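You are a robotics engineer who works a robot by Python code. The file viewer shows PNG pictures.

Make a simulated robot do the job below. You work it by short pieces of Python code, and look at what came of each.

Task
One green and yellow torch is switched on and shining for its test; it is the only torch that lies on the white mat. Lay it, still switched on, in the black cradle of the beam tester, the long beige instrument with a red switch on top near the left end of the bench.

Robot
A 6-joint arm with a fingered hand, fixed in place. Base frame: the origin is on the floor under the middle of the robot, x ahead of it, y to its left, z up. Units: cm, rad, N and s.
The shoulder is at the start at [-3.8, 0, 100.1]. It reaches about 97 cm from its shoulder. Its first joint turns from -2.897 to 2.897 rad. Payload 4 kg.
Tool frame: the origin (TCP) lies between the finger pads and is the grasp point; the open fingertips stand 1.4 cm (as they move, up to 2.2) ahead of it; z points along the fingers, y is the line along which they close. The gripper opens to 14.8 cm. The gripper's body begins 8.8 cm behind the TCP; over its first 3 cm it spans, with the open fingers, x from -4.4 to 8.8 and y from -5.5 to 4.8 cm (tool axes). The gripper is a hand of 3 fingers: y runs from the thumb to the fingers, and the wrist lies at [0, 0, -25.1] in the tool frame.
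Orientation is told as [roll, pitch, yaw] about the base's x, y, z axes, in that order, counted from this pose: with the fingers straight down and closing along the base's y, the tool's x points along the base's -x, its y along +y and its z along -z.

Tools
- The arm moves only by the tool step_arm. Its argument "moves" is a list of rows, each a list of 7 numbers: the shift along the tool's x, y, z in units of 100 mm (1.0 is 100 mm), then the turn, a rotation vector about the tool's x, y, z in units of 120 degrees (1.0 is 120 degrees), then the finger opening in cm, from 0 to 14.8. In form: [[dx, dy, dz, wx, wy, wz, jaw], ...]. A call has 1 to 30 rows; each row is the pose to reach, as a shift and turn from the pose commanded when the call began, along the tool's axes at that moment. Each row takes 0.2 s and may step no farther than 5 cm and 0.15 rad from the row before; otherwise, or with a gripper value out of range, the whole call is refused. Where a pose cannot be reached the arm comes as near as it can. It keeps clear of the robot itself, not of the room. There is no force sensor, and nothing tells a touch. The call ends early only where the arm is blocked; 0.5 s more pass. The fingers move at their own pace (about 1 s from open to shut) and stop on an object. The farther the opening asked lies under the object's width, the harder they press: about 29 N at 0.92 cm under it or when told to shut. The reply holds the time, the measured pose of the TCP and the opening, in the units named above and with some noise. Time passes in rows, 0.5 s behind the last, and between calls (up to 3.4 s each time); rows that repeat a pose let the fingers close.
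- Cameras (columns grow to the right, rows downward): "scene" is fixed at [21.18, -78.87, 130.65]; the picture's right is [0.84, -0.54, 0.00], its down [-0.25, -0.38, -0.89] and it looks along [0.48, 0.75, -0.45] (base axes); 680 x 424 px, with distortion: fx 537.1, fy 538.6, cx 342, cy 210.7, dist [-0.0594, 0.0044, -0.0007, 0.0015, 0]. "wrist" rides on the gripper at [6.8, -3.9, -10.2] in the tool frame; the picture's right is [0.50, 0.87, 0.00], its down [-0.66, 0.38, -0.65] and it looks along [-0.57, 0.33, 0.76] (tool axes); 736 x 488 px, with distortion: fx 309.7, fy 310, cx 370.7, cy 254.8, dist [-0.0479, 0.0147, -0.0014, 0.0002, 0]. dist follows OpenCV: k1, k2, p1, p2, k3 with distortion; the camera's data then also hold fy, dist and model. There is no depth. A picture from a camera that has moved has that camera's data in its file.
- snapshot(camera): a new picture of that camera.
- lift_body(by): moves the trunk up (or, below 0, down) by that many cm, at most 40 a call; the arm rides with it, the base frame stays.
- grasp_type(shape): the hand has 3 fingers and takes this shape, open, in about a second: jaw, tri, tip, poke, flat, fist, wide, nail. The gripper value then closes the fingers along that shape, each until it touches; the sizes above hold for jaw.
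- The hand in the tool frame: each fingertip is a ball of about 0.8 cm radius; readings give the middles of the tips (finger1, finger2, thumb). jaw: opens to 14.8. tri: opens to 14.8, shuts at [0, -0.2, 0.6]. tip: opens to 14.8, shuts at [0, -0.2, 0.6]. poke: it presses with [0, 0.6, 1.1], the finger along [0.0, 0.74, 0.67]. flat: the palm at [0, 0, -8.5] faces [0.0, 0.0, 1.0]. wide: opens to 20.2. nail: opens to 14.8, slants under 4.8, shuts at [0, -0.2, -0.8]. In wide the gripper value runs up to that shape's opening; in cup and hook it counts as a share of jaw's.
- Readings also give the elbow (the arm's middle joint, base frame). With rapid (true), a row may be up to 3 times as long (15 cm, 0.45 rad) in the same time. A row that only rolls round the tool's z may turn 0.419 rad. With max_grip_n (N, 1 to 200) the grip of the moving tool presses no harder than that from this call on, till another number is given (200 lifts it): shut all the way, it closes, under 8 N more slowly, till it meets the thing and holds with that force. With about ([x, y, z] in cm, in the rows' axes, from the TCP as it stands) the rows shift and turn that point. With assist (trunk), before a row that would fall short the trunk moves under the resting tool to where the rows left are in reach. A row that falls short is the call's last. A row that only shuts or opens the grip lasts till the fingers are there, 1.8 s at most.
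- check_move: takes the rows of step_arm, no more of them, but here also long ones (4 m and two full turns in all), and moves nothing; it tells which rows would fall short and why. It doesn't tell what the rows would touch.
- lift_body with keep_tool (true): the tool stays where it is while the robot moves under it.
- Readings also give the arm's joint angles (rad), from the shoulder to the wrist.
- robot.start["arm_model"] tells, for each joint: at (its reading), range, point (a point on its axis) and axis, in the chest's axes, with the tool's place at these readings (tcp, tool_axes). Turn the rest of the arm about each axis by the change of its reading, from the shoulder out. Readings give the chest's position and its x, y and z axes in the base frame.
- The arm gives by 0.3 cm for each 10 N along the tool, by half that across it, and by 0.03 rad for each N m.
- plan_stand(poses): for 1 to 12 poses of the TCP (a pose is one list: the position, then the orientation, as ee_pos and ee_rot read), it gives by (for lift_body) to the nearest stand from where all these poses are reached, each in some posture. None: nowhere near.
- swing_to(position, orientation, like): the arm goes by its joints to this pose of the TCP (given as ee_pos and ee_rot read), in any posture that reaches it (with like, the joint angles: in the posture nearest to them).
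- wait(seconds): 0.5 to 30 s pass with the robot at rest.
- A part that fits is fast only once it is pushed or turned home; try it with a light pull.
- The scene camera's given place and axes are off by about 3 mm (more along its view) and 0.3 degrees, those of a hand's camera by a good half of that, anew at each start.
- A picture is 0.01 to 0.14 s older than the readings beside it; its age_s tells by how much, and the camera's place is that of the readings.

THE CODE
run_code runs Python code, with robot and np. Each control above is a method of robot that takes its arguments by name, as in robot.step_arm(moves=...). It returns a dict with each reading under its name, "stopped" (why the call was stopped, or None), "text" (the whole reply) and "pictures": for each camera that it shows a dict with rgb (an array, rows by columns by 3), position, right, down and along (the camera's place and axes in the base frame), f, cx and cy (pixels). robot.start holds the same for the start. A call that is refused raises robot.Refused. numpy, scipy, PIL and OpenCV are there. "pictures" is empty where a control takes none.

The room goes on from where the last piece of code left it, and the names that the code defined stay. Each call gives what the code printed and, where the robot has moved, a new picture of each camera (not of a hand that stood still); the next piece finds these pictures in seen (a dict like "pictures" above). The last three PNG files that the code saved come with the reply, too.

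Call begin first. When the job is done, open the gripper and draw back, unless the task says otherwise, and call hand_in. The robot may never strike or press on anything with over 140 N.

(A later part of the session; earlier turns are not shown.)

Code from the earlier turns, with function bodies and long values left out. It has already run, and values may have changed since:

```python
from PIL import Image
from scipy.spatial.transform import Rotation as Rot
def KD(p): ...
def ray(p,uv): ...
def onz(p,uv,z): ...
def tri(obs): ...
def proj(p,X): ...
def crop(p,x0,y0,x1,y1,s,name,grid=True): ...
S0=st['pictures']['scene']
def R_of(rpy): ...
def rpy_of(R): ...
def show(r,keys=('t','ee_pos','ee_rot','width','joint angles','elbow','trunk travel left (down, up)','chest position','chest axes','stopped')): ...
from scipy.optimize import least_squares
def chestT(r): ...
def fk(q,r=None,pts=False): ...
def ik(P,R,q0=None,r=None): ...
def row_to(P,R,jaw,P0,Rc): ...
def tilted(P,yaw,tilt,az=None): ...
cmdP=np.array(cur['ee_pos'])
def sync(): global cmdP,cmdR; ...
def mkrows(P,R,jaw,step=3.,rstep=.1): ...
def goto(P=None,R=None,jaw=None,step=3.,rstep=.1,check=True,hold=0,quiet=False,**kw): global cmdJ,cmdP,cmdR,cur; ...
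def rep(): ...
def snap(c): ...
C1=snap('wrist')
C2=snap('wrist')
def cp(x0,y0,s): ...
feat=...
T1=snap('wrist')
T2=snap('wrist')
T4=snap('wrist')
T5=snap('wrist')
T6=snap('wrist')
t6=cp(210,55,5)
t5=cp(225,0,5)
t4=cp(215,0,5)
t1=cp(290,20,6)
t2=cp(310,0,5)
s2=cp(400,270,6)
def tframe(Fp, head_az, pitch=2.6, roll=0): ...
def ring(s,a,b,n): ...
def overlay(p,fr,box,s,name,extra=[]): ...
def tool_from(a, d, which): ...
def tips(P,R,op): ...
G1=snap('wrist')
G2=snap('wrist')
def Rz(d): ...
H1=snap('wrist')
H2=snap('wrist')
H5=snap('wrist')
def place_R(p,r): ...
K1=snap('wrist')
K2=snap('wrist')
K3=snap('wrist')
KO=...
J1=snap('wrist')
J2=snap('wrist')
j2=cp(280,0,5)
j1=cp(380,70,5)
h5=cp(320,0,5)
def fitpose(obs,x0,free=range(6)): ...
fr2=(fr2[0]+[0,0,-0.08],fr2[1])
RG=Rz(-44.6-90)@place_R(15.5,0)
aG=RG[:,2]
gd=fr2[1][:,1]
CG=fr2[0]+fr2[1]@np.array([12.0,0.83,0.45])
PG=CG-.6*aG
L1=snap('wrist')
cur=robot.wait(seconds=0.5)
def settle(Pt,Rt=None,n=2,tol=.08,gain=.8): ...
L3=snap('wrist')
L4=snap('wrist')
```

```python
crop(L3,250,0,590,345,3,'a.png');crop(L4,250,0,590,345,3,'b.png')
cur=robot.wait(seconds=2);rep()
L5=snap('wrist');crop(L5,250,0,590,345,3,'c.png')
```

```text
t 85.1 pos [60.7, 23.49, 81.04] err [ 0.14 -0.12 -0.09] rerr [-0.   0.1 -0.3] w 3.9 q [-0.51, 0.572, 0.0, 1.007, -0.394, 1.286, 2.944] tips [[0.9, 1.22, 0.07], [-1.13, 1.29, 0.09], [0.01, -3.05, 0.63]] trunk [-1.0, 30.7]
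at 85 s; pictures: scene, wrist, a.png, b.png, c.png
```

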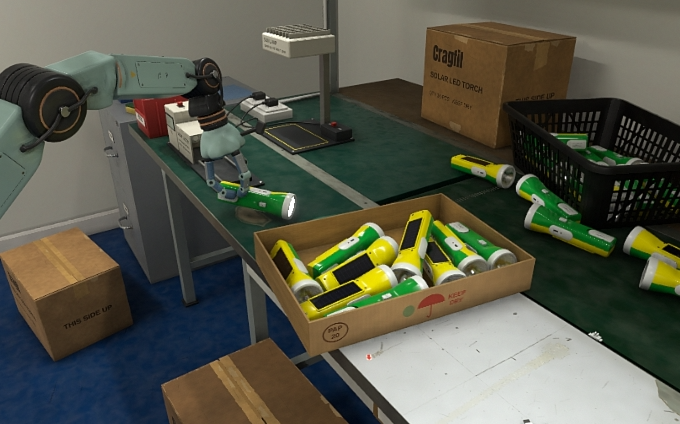

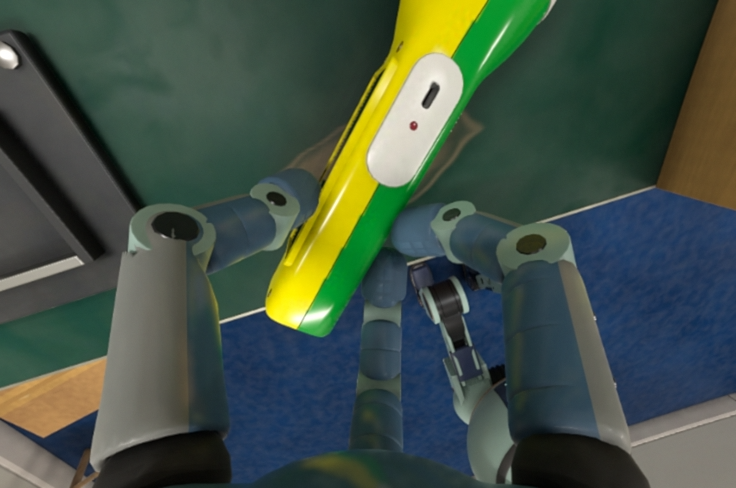

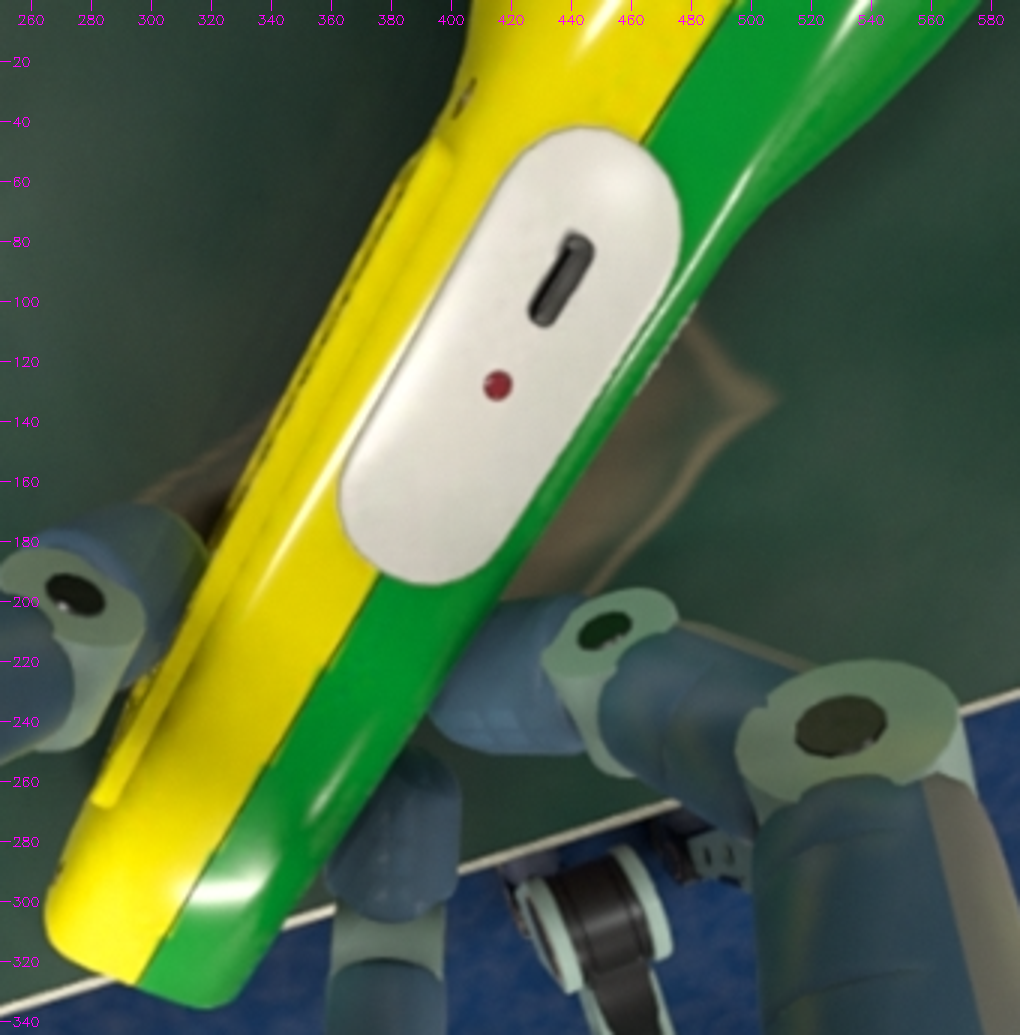

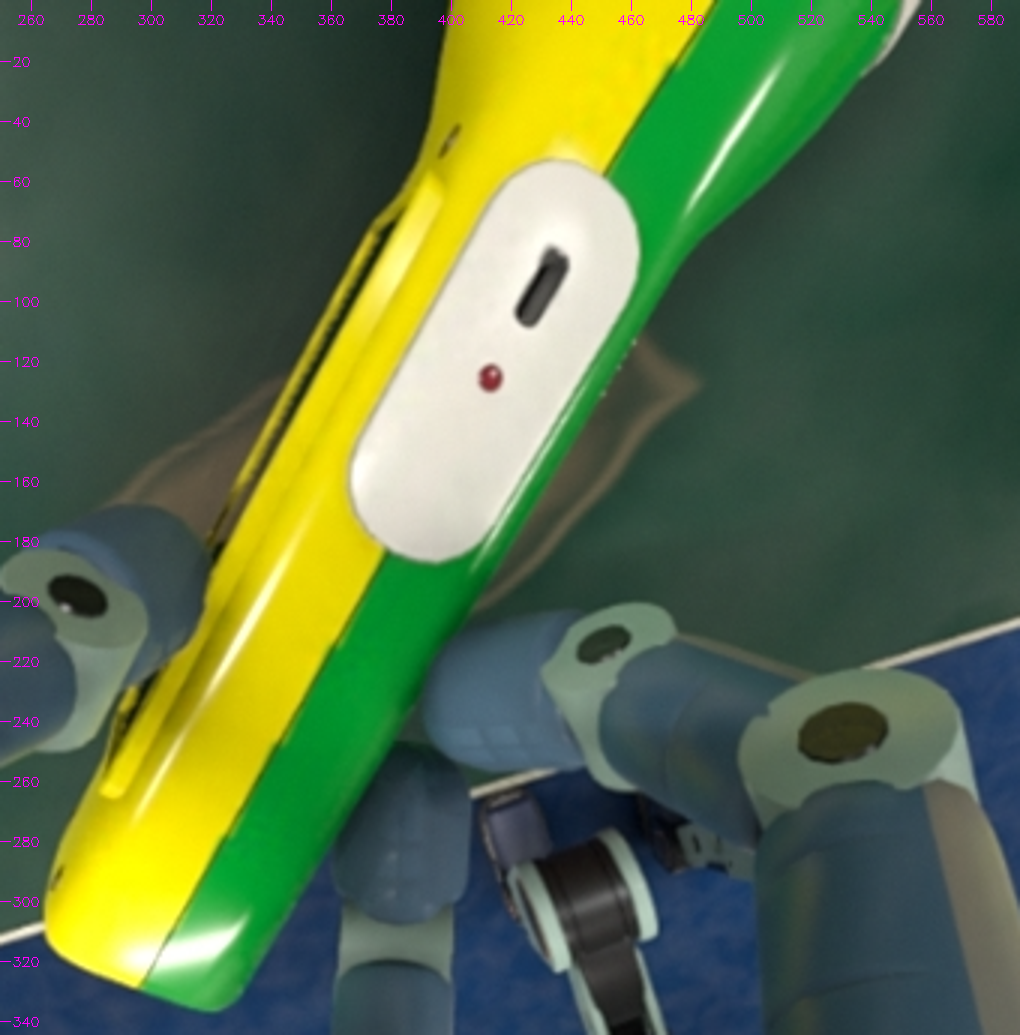

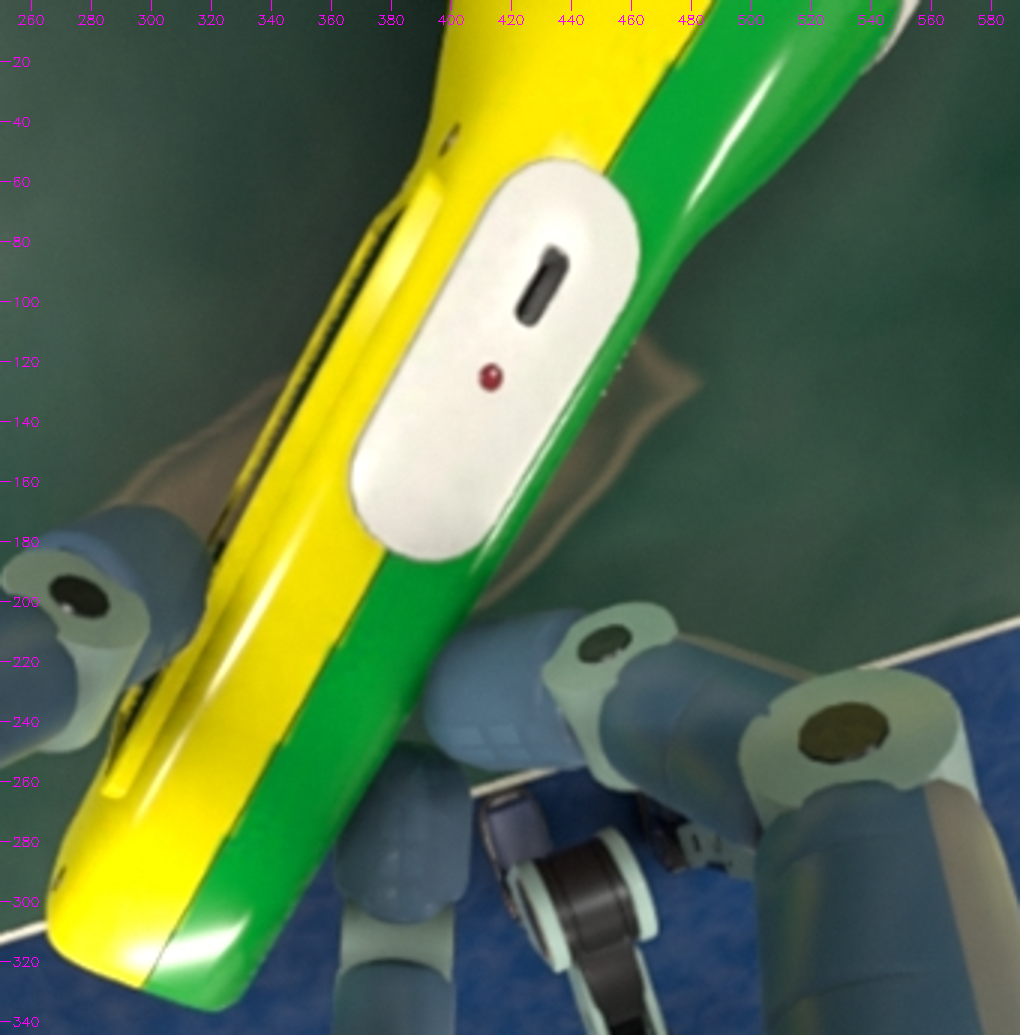

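```python
goto(cmdP+[0,0,-2.5],step=.5,hold=1)
goto(jaw=5.6,hold=2)
goto(jaw=7.8,hold=2)
M0=snap('wrist')
goto(cmdP-aG*8,step=1.2)
M1=snap('wrist')
Image.fromarray(M0['rgb']).save('a.png')
```

```text
t 86.4 pos [60.46, 23.75, 79.18] err [-0.1   0.14  0.55] rerr [-0.1 -0.4 -0.1] w 3.92 q [-0.508, 0.578, 0.0, 1.056, -0.407, 1.23, 2.967] tips [[0.9, 1.22, 0.07], [-1.13, 1.29, 0.09], [0.01, -3.05, 0.63]] trunk [-1.0, 30.7]
t 87.8 pos [60.59, 23.57, 78.57] err [ 0.03 -0.04 -0.06] rerr [-0.1  0.1 -0.2] w 5.55 q [-0.506, 0.585, 0.0, 1.058, -0.401, 1.229, 2.967] tips [[3.1, 1.86, 0.65], [-3.17, 1.81, 0.57], [0.07, -3.64, 0.57]] trunk [-1.0, 30.7]
t 89.0 pos [60.59, 23.57, 78.58] err [ 0.03 -0.04 -0.05] rerr [-0.1  0.1 -0.2] w 7.75 q [-0.506, 0.585, 0.0, 1.058, -0.401, 1.229, 2.967] tips [[3.89, 2.35, 0.56], [-4.14, 2.24, 0.61], [-0.05, -4.68, 0.58]] trunk [-1.0, 30.7]
t 90.9 pos [59.06, 25.17, 86.22] err [ 0.03  0.06 -0.12] rerr [-0.1  0.  -0.1] w 7.75 q [-0.559, 0.534, 0.0, 0.934, -0.398, 1.408, 2.946] tips [[3.89, 2.35, 0.56], [-4.14, 2.24, 0.61], [-0.05, -4.68, 0.58]] trunk [-1.0, 30.7]
at 91 s; pictures: scene, wrist, a.png
```

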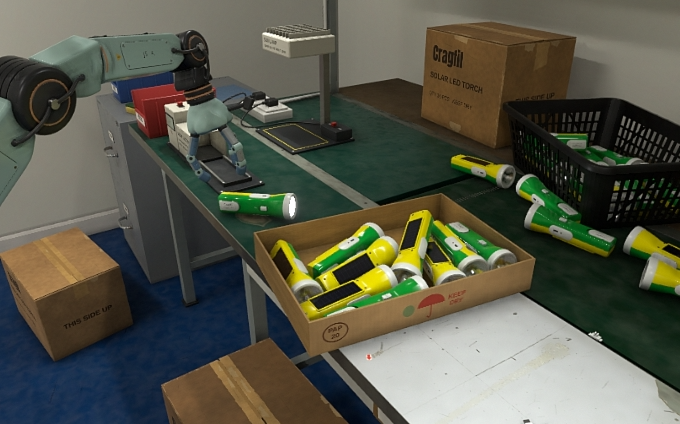

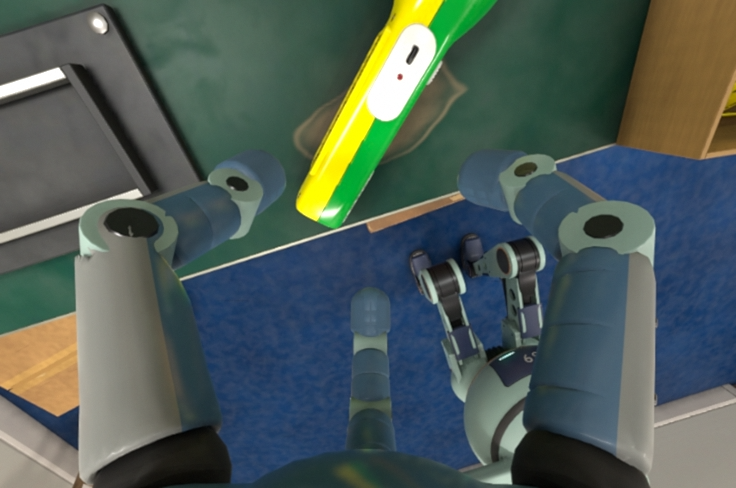

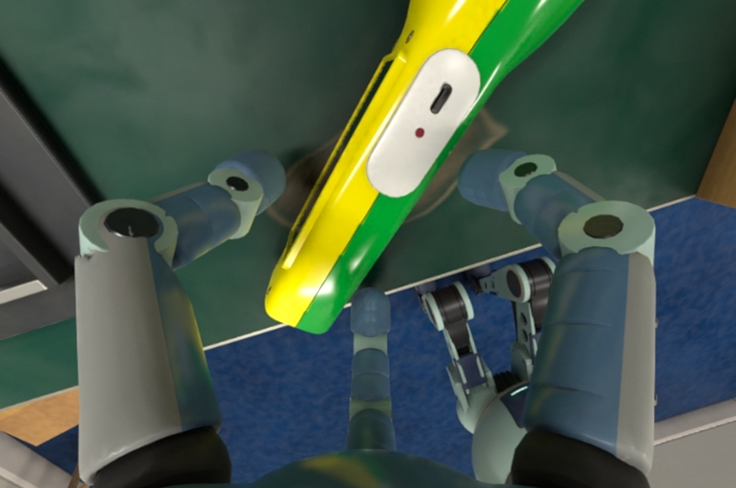

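```python
def place_R2(p,r):
    p,r=np.radians([p,r]);a=np.array([np.cos(p)*np.sin(r),np.sin(p),-np.cos(p)*np.cos(r)])
    return tool_from(a,[0,-1,0],[1,0,0])
RG2=Rz(-44.6-90)@place_R2(18,6)
goto([61,23.5,87],RG@Rz(-90),rstep=.14)
M2=snap('wrist')
goto([61.5,23.5,85.5],RG2,rstep=.14)
M3=snap('wrist')
crop(M1,285,0,505,235,4,'a.png');Image.fromarray(M2['rgb']).save('b.png')
```

```text
t 93.7 pos [61.16, 23.38, 87.02] err [ 0.16 -0.12  0.02] rerr [-0.1 -0.2  0. ] w 7.75 q [-0.517, 0.578, 0.0, 0.826, -0.384, 1.45, 1.309] tips [[4.07, 2.32, 0.61], [-4.14, 2.24, 0.61], [-0.05, -4.68, 0.58]] trunk [-1.0, 30.7]
t 96.4 pos [61.56, 23.51, 85.39] err [ 0.06  0.01 -0.11] rerr [-0.2  0.2  0.2] w 7.75 q [-0.538, 0.703, 0.0, 0.656, -0.457, 1.588, -0.29] tips [[4.07, 2.32, 0.61], [-4.14, 2.24, 0.61], [-0.05, -4.68, 0.58]] trunk [-1.0, 30.7]
at 96 s; pictures: scene, wrist, a.png, b.png
```

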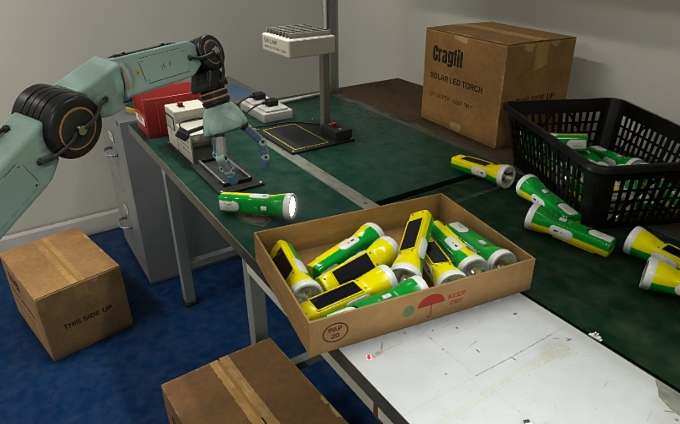

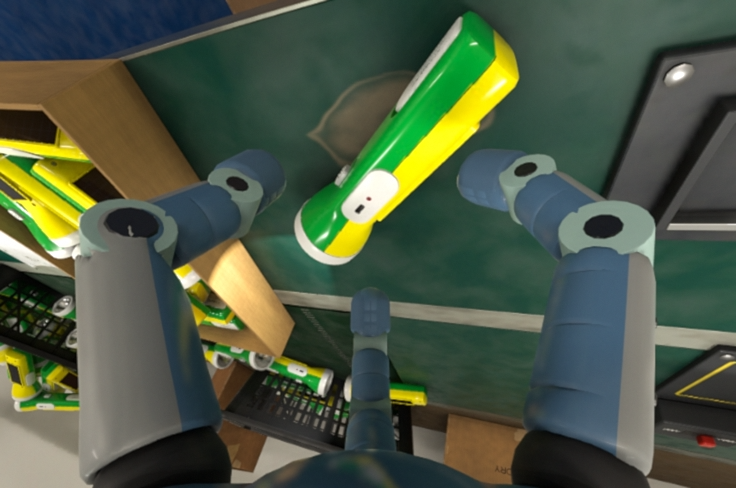

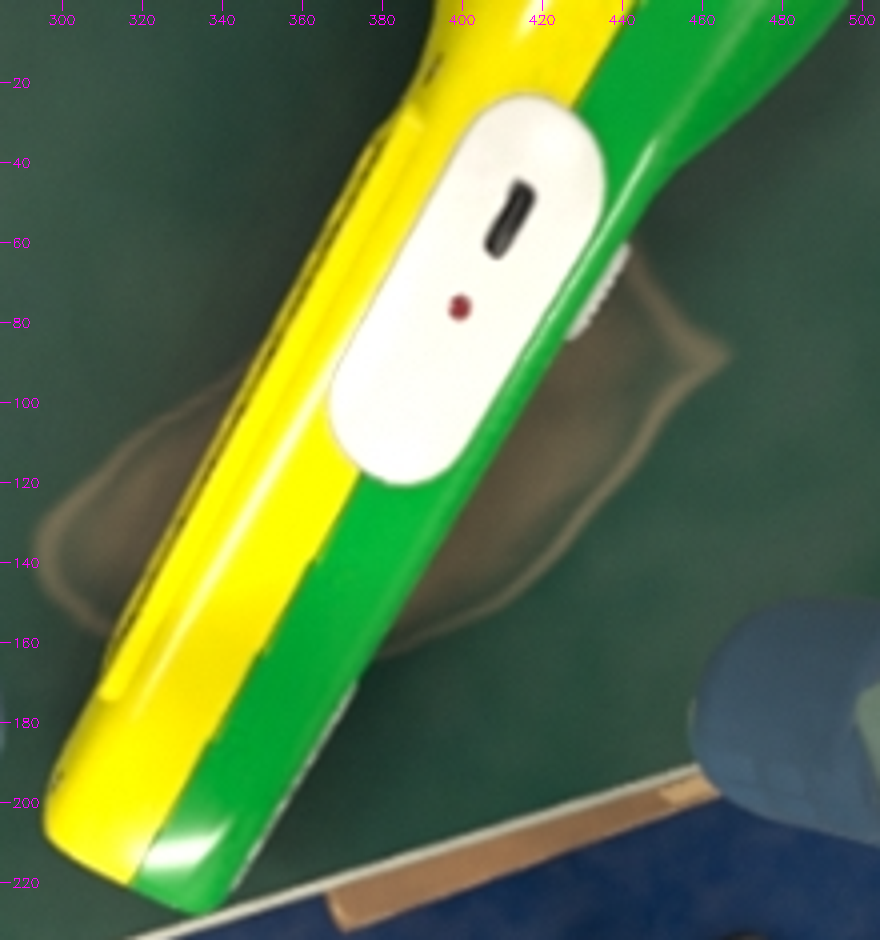

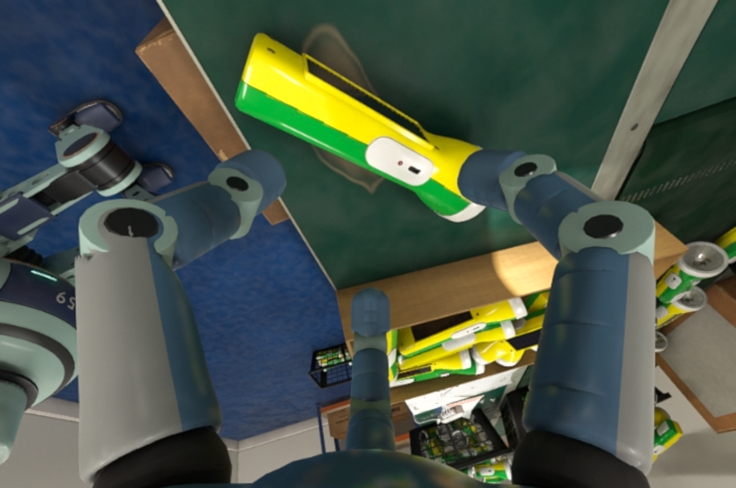

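```python
crop(M3,285,0,530,275,4,'a.png');crop(M2,225,20,495,230,4,'b.png')
```

```text
at 96 s; pictures: a.png, b.png
```

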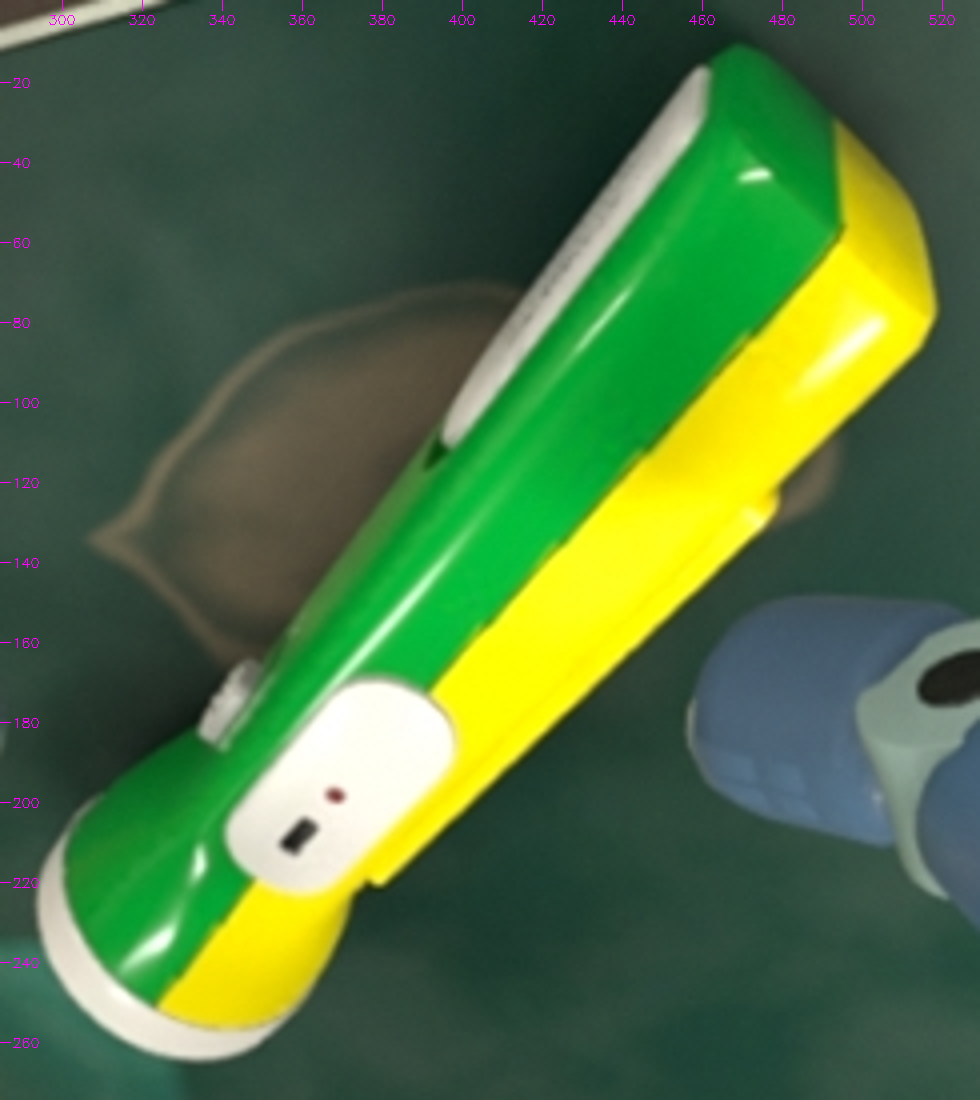

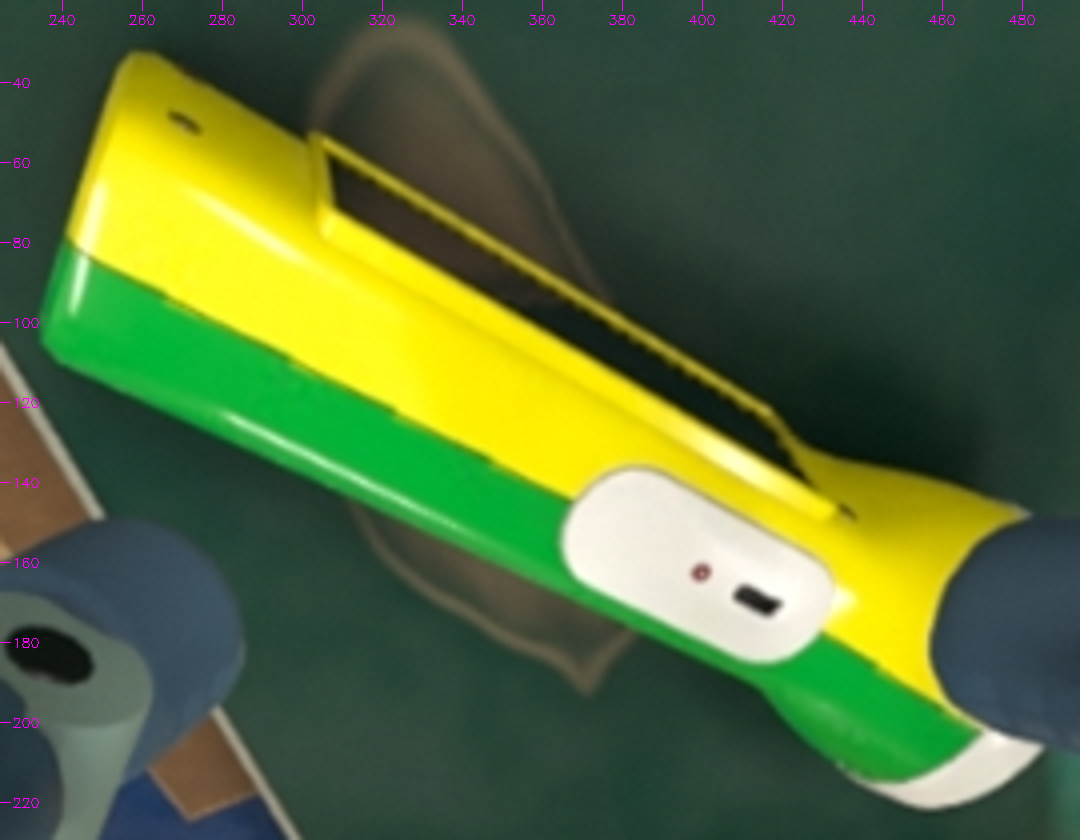

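```python
m1=cp(285,0,4);m3=cp(285,0,4);m2=cp(225,20,4)
obs=[(M1,'led',m1(460,307)),(M1,'plate_head',m1(572,108)),(M1,'plate_tail',m1(361,471)),(M1,'seamtail',m1(130,886)),
(M3,'led',m3(335,795)),(M3,'plate_head',m3(255,878)),(M3,'plate_tail',m3(429,692)),(M3,'seamtail',m3(843,226)),(M3,'seamhead',m3(158,1006)),
(M2,'led',m2(701,572)),(M2,'plate_head',m2(822,631)),(M2,'plate_tail',m2(574,500)),(M2,'seamtail',m2(68,241)),(M2,'seamhead',m2(980,732))]
for k in ('led','plate_head','plate_tail','seamtail','seamhead'): print(k,tri([(p,uv) for p,kk,uv in obs if kk==k]))
fr3,y3=fitpose(obs,[69.5,15.5,77.9,-45,2.6,0])
fr3,y3=fitpose(obs,[69.5,15.5,77.9,-45,2.6,0],range(4))
RG2=Rz(y3[3]-90)@place_R2(18,6);aG=RG2[:,2]
CG=fr3[0]+fr3[1]@np.array([9.1,-0.9,0.2]);PG=CG-.6*aG
for op in (7.9,5.3):
    T=tips(PG,RG2,op);print(op,T,(T-fr3[0])@fr3[1])
print(PG,ik(PG,RG2))
overlay(M3,fr3,(285,0,530,275),4,'a.png')
```

```text
led (array([64.27, 21.22, 79.84]), [0.15, 0.09, 0.13])
plate_head (array([66.05, 19.31, 79.83]), [0.13, 0.08, 0.13])
plate_tail (array([62.69, 22.98, 79.58]), [0.15, 0.09, 0.1])
seamtail (array([57.78, 28.16, 79.04]), [0.18, 0.11, 0.08])
seamhead (array([68.35, 16.98, 80.88]), [0.06, 0.06])
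[ 69.25  15.32  78.28 -47.32   3.38  10.07] res [-3.96  1.03 -2.99  1.08 -2.65  0.52 -3.27 -1.3   0.33 -2.11 -0.03 -1.69
 -1.12 -0.69 -2.71  1.02 -0.29  0.09 -0.19  1.15 -0.39  1.99  0.2   2.58
  1.61  1.46  2.13  1.29]
[ 69.53  15.6   78.14 -47.05   2.6    0.  ] res [-4.02  0.95 -3.83  0.68 -2.51  0.6  -3.34 -0.52  0.39 -2.08  0.63 -1.79
 -1.3  -0.42 -2.62  2.02 -0.91 -1.14 -0.14  1.08 -0.2   1.18  0.27  2.9
  1.32  2.36  1.    1.46]
7.9 [[62.96 27.26 76.41]
 [68.48 21.71 78.94]
 [60.53 19.66 78.42]] [[13.08 -3.13 -1.13]
 [ 5.15 -3.39  1.04]
 [ 9.08  3.82  0.7 ]]
5.3 [[63.24 26.06 76.82]
 [67.25 22.03 78.66]
 [61.48 20.54 78.28]] [[11.99 -2.52 -0.77]
 [ 6.23 -2.71  0.81]
 [ 9.08  2.53  0.56]]
[63.91 23.05 78.49] (array([-0.5 ,  0.81,  0.  ,  0.64, -0.45,  1.5 , -0.24]), np.float64(3.365344349542457e-14))
at 96 s; pictures: a.png
```

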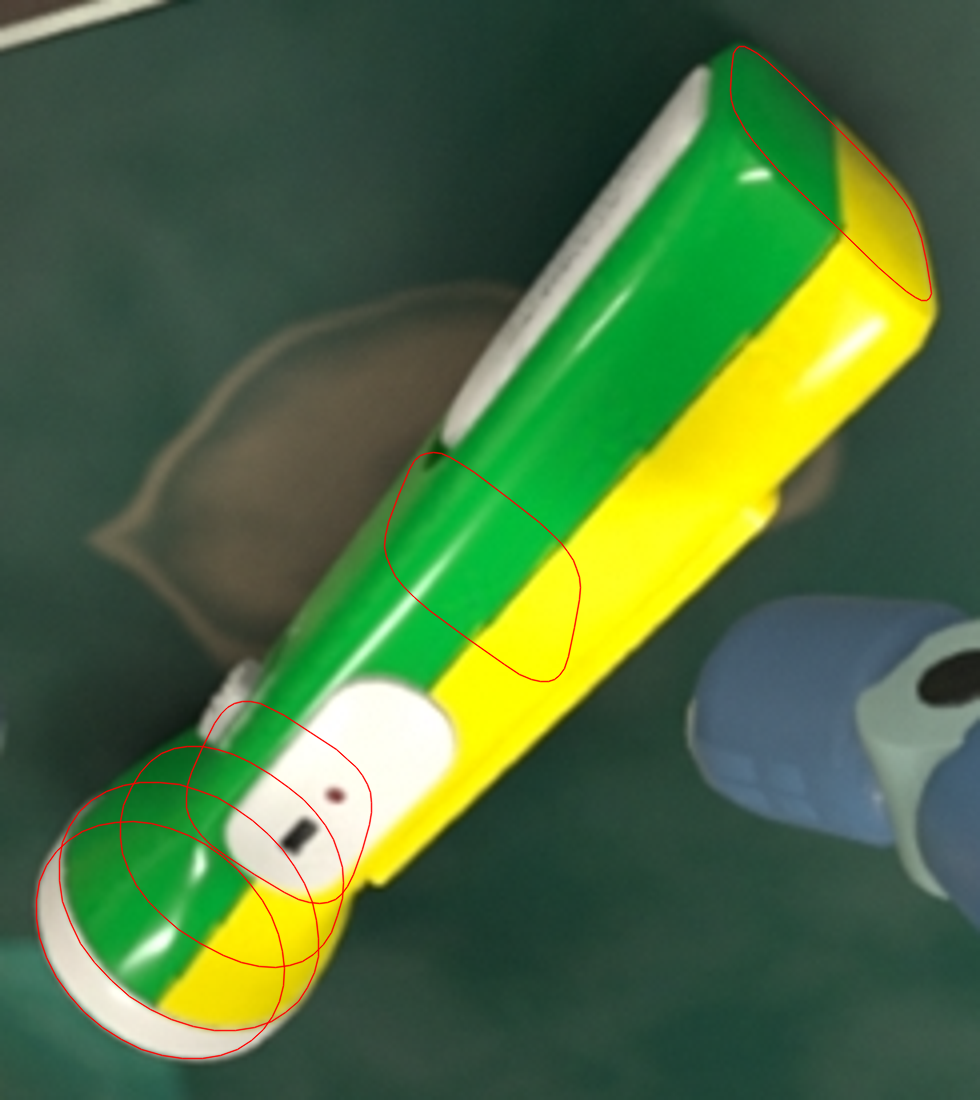

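```python
OB=[]
def add(name,lst):
    for p,uv in lst: OB.append((name,p,np.array(uv,float)))
for k,(p1,p2,p3) in KO.items(): add(k,[(K1,p1),(K2,p2),(K3,p3),(C2,feat[k][0]),(C1,feat[k][1]),(S0,feat[k][2])])
add('screw2',[(J2,(117,44)),(M1,(99,23)),(H1,(538,8))]);add('screw1',[(J2,(200,193)),(J1,(312,144)),(M3,(679,74))])
add('hoodB_top',[(C2,feat['hoodB_top'][0]),(C1,feat['hoodB_top'][1]),(S0,feat['hoodB_top'][2]),(K1,(478,83))])
add('1led',[(T6,t6(579,517)),(T5,t5(452,610)),(T4,t4(531,341)),(T1,t1(342,747)),(T2,t2(636,476)),(S0,s2(578,351)),(G2,(401,95.3)),(G1,(394.5,75))])
add('1seamhead',[(T6,t6(887,765)),(T5,t5(590,1025)),(T4,t4(405,813)),(T1,t1(489,409)),(T2,t2(294,243)),(S0,s2(498,470))])
add('1seamtail',[(T6,t6(123,146)),(T1,t1(182,1085)),(T2,t2(953,736)),(S0,s2(683,177))])
add('1plate_head',[(T6,t6(706,624)),(T5,t5(503,786)),(T4,t4(462,537)),(T1,t1(415,610)),(T2,t2(511,364))])
add('1plate_tail',[(T6,t6(465,420)),(T5,t5(401,440)),(T4,t4(588,147)),(T1,t1(295,852)),(T2,t2(737,553))])
add('matdot2',[(T6,t6(500,945)),(T5,t5(54,929)),(T1,t1(903,782)),(S0,s2(257,475))])
add('matdot',[(T6,t6(255,752)),(T1,t1(709,1015)),(S0,s2(341,347))])
for p,k,uv in obs: add('3'+k,[(p,uv)])
add('2led',[(J2,j2(452,417)),(J1,j1(661,486)),(H5,h5(351,192)),(L1,cp(200,0,3)(616,299))])
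add('2plate_head',[(J2,j2(554,202)),(J1,j1(810,408)),(L1,cp(200,0,3)(719,107))])
add('2seamtail',[(J2,j2(150,1055)),(J1,j1(108,757)),(L1,cp(200,0,3)(337,817))])
add('stain',[(C1,(160,12)),(H1,(249,148)),(J2,j2(783,467)),(M1,m1(731,354)),(M3,m3(88,540)),(M2,m2(586,695)),(H2,(219,154))])
names=sorted({o[0] for o in OB});views=[]
for o in OB:
    if not any(o[1] is v for v in views): views.append(o[1])
vi=lambda p:[i for i,v in enumerate(views) if v is p][0]
def corr(p,c,dv=None):
    A=np.stack([p['right'],p['down'],p['along']],1);B=A@Rot.from_rotvec(np.radians(c[3:])).as_matrix()
    q=dict(p);q['position']=np.array(p['position'])+A@c[:3]
    if dv is not None:
        q['position']=q['position']+dv[:3];B=Rot.from_rotvec(np.radians(dv[3:])).as_matrix()@B
    q['right'],q['down'],q['along']=B.T;return q
X0=np.array([tri([(p,uv) for n,p,uv in OB if n==k])[0] for k in names])
byv=[[(names.index(n),uv) for n,p,uv in OB if p is v] for v in views]
def fres(x):
    cw,cs=x[:6],x[6:12];X=x[12:12+3*len(names)].reshape(-1,3);dv=x[12+3*len(names):].reshape(-1,6)
    r=[cw/np.array([.2]*3+[.2]*3),cs/np.array([.3,.3,.6,.3,.3,.3]),(dv/np.array([.04]*3+[.1]*3)).ravel()]
    for i,v in enumerate(views):
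        q=corr(v,cs) if v is S0 else corr(v,cw,dv[i])
        r.append(((proj(q,X[[j for j,_ in byv[i]]])-np.array([u for _,u in byv[i]]))/.5).ravel())
    return np.concatenate(r)
sol=least_squares(fres,np.r_[np.zeros(12),X0.ravel(),np.zeros(6*len(views))],loss='soft_l1',max_nfev=40)
CW,CS=sol.x[:6],sol.x[6:12];XB=dict(zip(names,sol.x[12:12+3*len(names)].reshape(-1,3)))
print(CW,CS,'rms',np.sqrt(np.mean(sol.fun[12+6*len(views):]**2))*.5)
for k in names: print(k,XB[k])
for n in '123':
    d=XB[n+'seamtail']-XB[n+'led'];print(n,np.linalg.norm(d),np.degrees(np.arctan2(-d[1],-d[0])))
```

```text
[ 0.01 -0.19  0.19 -0.17  0.01 -0.06] [-0.15  0.06  0.91 -0.06  0.17  0.2 ] rms 0.23766561048916332
1led [ 73.53 -38.96  79.75]
1plate_head [ 71.23 -40.05  79.67]
1plate_tail [ 75.67 -37.97  79.56]
1seamhead [ 67.95 -41.55  80.65]
1seamtail [ 81.9  -35.08  79.16]
2led [64.47 21.13 79.62]
2plate_head [66.29 19.35 79.69]
2seamtail [57.64 27.73 78.74]
3led [64.28 21.17 79.57]
3plate_head [66.05 19.27 79.57]
3plate_tail [62.7  22.92 79.32]
3seamhead [68.4  16.79 80.54]
3seamtail [57.79 28.1  78.81]
hoodB_top [71.26 57.25 83.58]
matdot [ 73.41 -31.63  75.01]
matdot2 [ 68.17 -34.1   74.96]
rA0 [62.56 38.45 76.64]
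rA1 [62.59 56.26 76.57]
rB0 [69.56 38.45 76.61]
rB1 [69.6  56.24 76.57]
screw1 [60.84 35.83 75.73]
screw2 [71.27 35.8  75.68]
stain [62.29 15.69 74.84]
1 9.2444547984632 -155.13888454287374
2 9.53674911548327 -44.0049702506753
3 9.525120614960487 -46.84991644571062
at 96 s; pictures: none, as the robot has not moved
```

```python
cw=lambda p:corr(p,CW);cs=lambda p:corr(p,CS)
cv=lambda p:corr(p,CW,sol.x[12+3*len(names):].reshape(-1,6)[vi(p)])
A=onz(cv(T6),t6(1047,703),77.87);B=onz(cv(T6),t6(833,962),77.87);print(A,B,np.linalg.norm(A-B),(A+B)/2)
fr1=tframe((A+B)/2,-155.1,2.6)
for k in ('led','plate_head','plate_tail','seamhead','seamtail'): print(k,fr1[1].T@(XB['1'+k]-fr1[0]))
TL={k:fr1[1].T@(XB['1'+k]-fr1[0])*[1,0,1] for k in ('led','plate_head','plate_tail','seamhead','seamtail')}
obs3=[(cv(p),k,uv) for p,k,uv in obs if k!='seamtail']
fr3,y3=fitpose(obs3,[69.5,15.5,77.9,-45,2.6,0],range(5))
print('tail',fr3[1].T@(XB['3seamtail']-fr3[0]))
SECS=[(0,2.8,2.8,2),(1.4,2.85,2.85,2),(5,1.75,2.0,3.5),(16.8,1.65,1.95,4),(17.15,1.4,1.75,4)]
overlay(cv(M3),fr3,(285,0,530,275),4,'a.png');overlay(cv(M2),fr3,(225,20,495,230),4,'b.png');overlay(cs(seen['scene']),fr3,(205,180,310,230),10,'c.png')
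```

```text
[ 67.76 -44.84  77.87] [ 65.36 -39.59  77.87] 5.773170379954425 [ 66.56 -42.21  77.87]
led [7.6  0.01 2.23]
plate_head [ 5.06 -0.    2.03]
plate_tail [9.96 0.01 2.15]
seamhead [1.42 0.02 2.85]
seamtail [16.84  0.01  2.06]
[ 69.55  15.51  77.76 -47.17   3.29   0.  ] res [-0.24 -0.39 -0.78  0.79  0.47 -0.31  0.3  -0.1   1.08 -1.   -0.54  0.33
 -1.12  0.5   0.45 -0.05 -0.78 -0.6   0.24  0.61  0.76  0.63]
tail [17.13  0.07  2.03]
at 96 s; pictures: a.png, b.png, c.png
```

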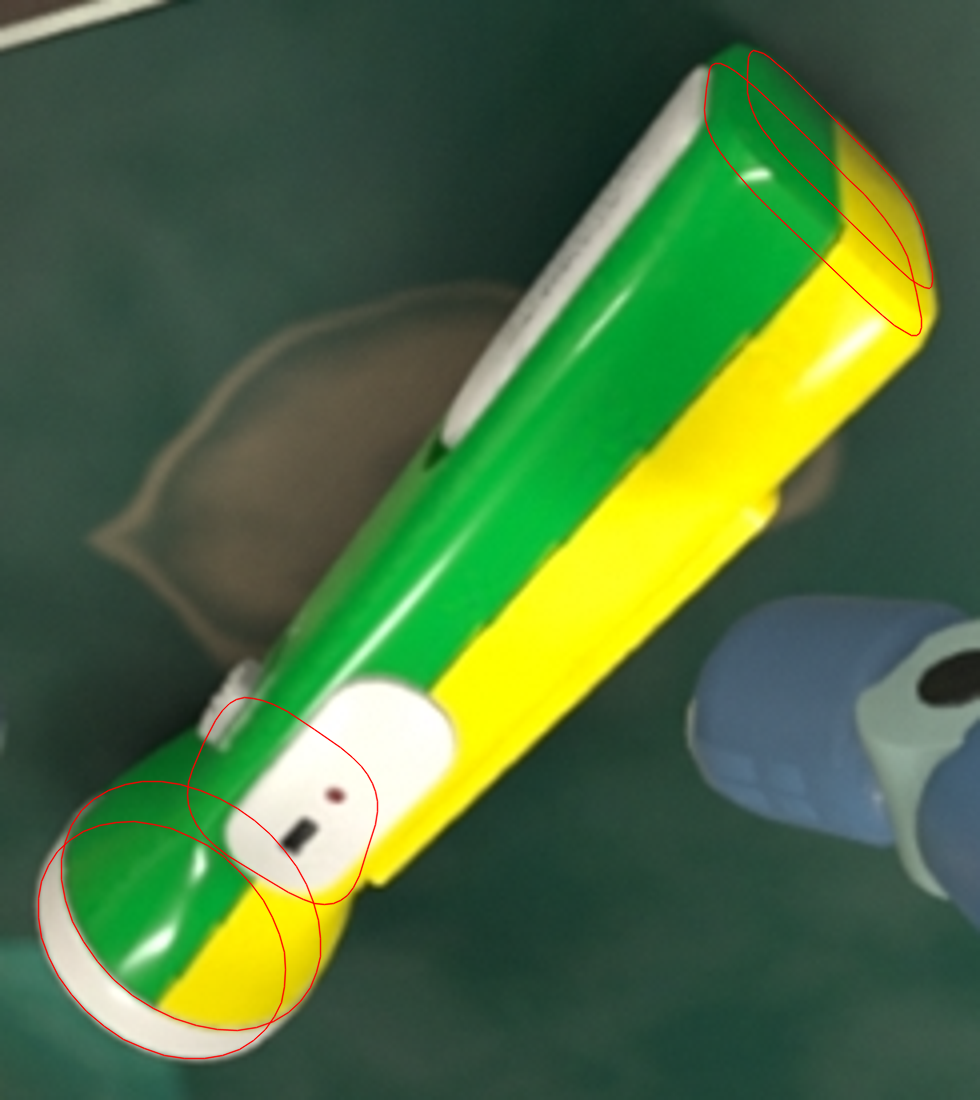

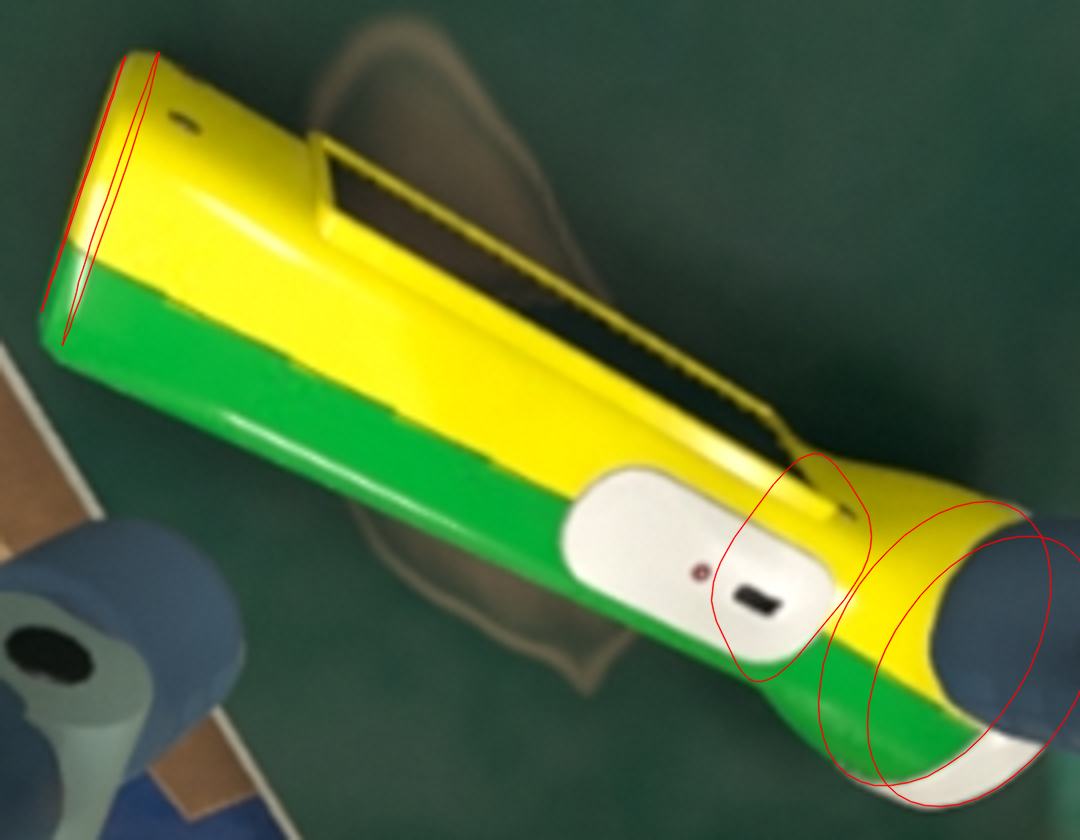

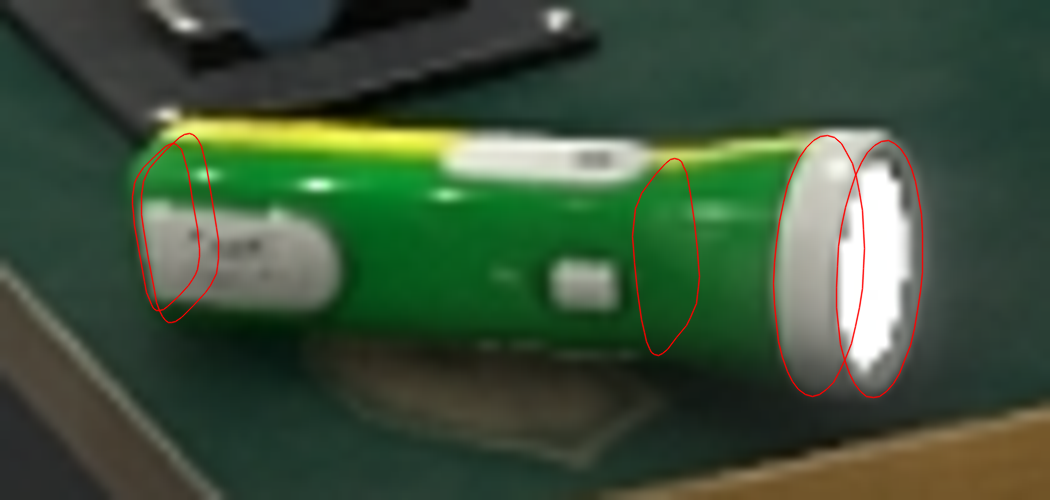

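```python
fr3=tframe([69.55,15.52,77.8],-47.1,3.0)
RG2=Rz(-47.1-90)@place_R2(18,6);aG=RG2[:,2]
CG=fr3[0]+fr3[1]@np.array([9.1,-0.9,0.25]);PG=CG-.6*aG
for op in (8.2,5.3):
    T=tips(PG,RG2,op);print(op,T,(T-fr3[0])@fr3[1])
goto(PG-aG*5-fr3[1][:,1]*.2,RG2,jaw=8.2,step=1.2,max_grip_n=200,hold=1)
goto(PG-fr3[1][:,1]*.2+[0,0,.25],RG2,step=.8,hold=1)
settle(PG,n=1)
N0=snap('wrist')
crop(snap('scene'),190,130,340,240,8,'a.png')
```

```text
8.2 [[62.95 27.32 76.01]
 [68.65 21.59 78.62]
 [60.44 19.48 78.09]] [[13.21 -3.2  -1.1 ]
 [ 5.01 -3.47  1.09]
 [ 9.07  3.97  0.76]]
5.3 [[63.27 25.98 76.47]
 [67.28 21.95 78.31]
 [61.5  20.46 77.93]] [[12.   -2.52 -0.7 ]
 [ 6.22 -2.71  0.84]
 [ 9.08  2.53  0.61]]
t 97.4 pos [63.24, 24.56, 82.67] err [-0.15 -0.02 -0.2 ] rerr [-0.2  0.2 -0.1] w 8.12 q [-0.532, 0.876, 0.0, 0.389, -0.456, 1.684, -0.291] tips [[4.22, 2.45, 0.61], [-4.16, 2.42, 0.59], [-0.01, -4.83, 0.6]] trunk [-1.0, 30.7]
t 98.9 pos [64.1, 22.9, 78.21] err [ 0.02 -0.21 -0.18] rerr [-0.2  0.2 -0.1] w 8.12 q [-0.494, 0.827, 0.0, 0.609, -0.447, 1.515, -0.248] tips [[4.22, 2.45, 0.61], [-4.16, 2.42, 0.59], [-0.01, -4.83, 0.6]] trunk [-1.0, 30.7]
target [63.93 22.98 78.14] at [64.1, 23.21, 78.23]
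t 99.4 pos [64.1, 23.21, 78.23] err [ 0.16  0.04 -0.11] rerr [-0.2  0.2 -0.1] w 8.12 q [-0.497, 0.827, 0.0, 0.613, -0.447, 1.513, -0.244] tips [[4.22, 2.45, 0.61], [-4.16, 2.42, 0.59], [-0.01, -4.83, 0.6]] trunk [-1.0, 30.7]
at 99 s; pictures: scene, wrist, a.png
```

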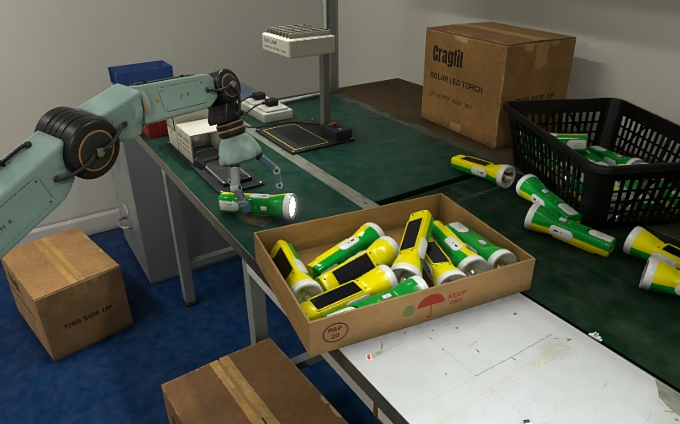

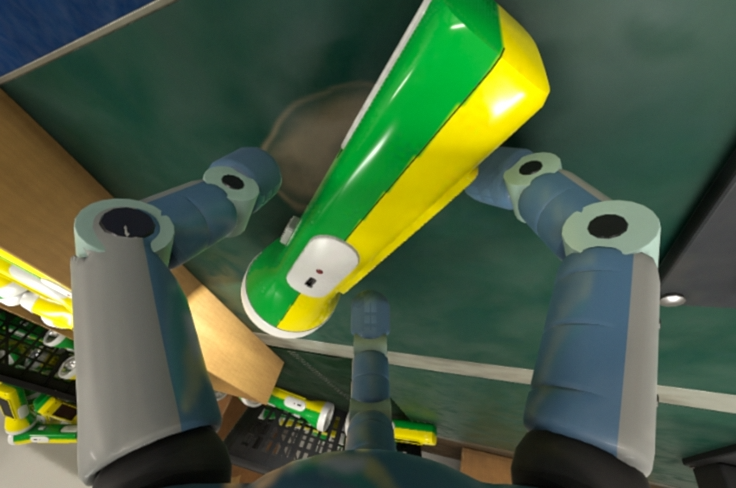

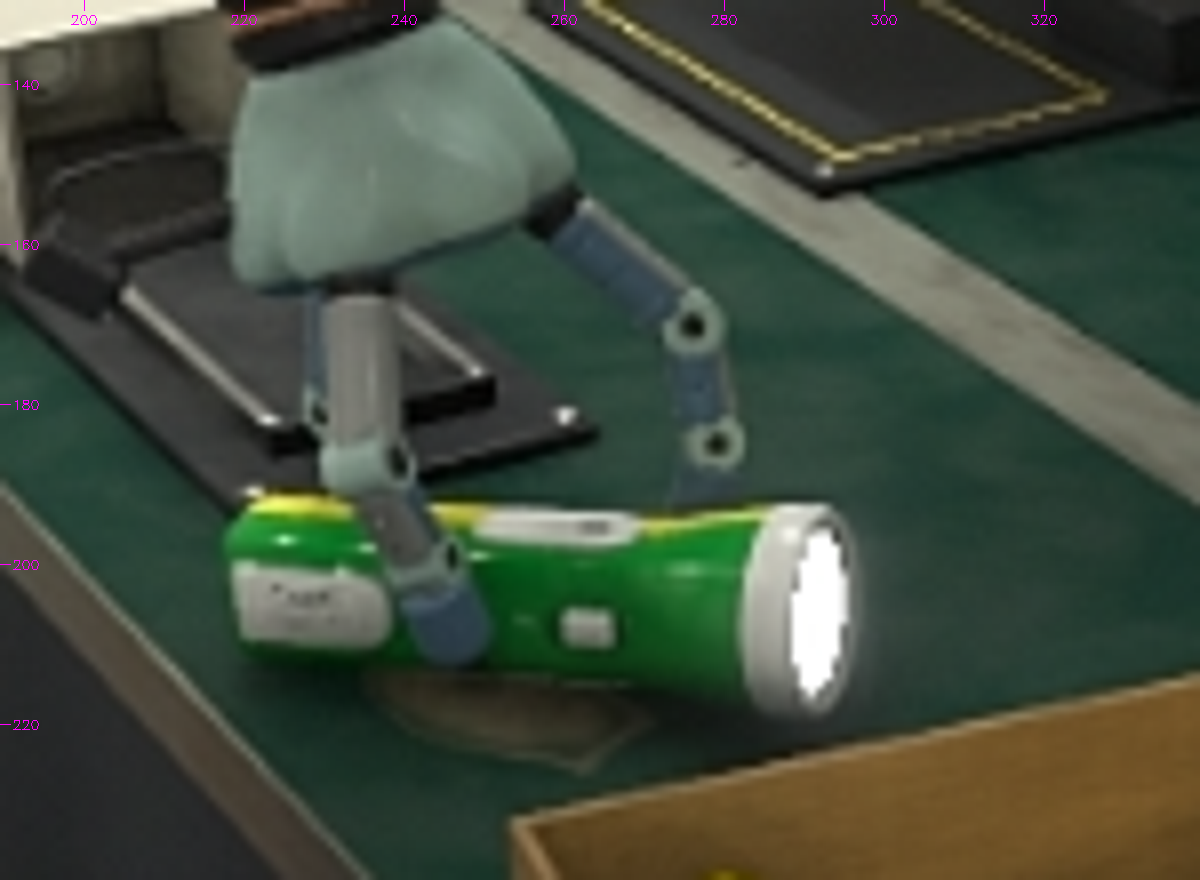

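```python
goto(cmdP+fr3[1][:,1]*.2-fr3[1][:,0]*.15+[0,0,-.05],hold=1)
goto(jaw=6.4,hold=1,max_grip_n=16)
goto(jaw=3.5,hold=3,max_grip_n=16)
N1=snap('wrist');gN1=dict(cur)
goto(cmdP+[-.6,-.2,2.5],step=.6,hold=1)
N2=snap('wrist');gN2=dict(cur)
crop(snap('scene'),190,130,340,240,8,'a.png')
Image.fromarray(N1['rgb']).save('b.png')
```

```text
t 99.9 pos [63.97, 22.91, 78.18] err [ 0.07 -0.02 -0.11] rerr [-0.2  0.2 -0.1] w 8.12 q [-0.496, 0.815, 0.0, 0.639, -0.449, 1.499, -0.241] tips [[4.22, 2.45, 0.61], [-4.16, 2.42, 0.59], [-0.01, -4.83, 0.6]] trunk [-1.0, 30.7]
t 101.3 pos [63.96, 22.92, 78.19] err [ 0.06 -0.01 -0.1 ] rerr [-0.2  0.2 -0.1] w 6.44 q [-0.496, 0.815, 0.0, 0.639, -0.447, 1.501, -0.241] tips [[3.42, 1.88, 0.45], [-3.42, 2.04, 0.62], [0.01, -4.02, 0.62]] trunk [-1.0, 30.7]
t 102.9 pos [63.98, 22.87, 78.07] err [ 0.08 -0.06 -0.22] rerr [-0.2  0.2 -0.1] w 4.14 q [-0.496, 0.817, 0.0, 0.635, -0.447, 1.501, -0.243] tips [[1.42, 1.37, 0.19], [-1.42, 1.42, 0.21], [0.07, -3.05, 0.65]] trunk [-1.0, 30.7]
t 104.4 pos [63.41, 22.8, 80.87] err [0.11 0.07 0.08] rerr [-0.2  0.2 -0.1] w 4.15 q [-0.503, 0.787, 0.0, 0.62, -0.447, 1.546, -0.257] tips [[1.26, 1.39, 0.2], [-1.42, 1.42, 0.21], [0.07, -3.05, 0.65]] trunk [-1.0, 30.7]
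at 104 s; pictures: scene, wrist, a.png, b.png
```

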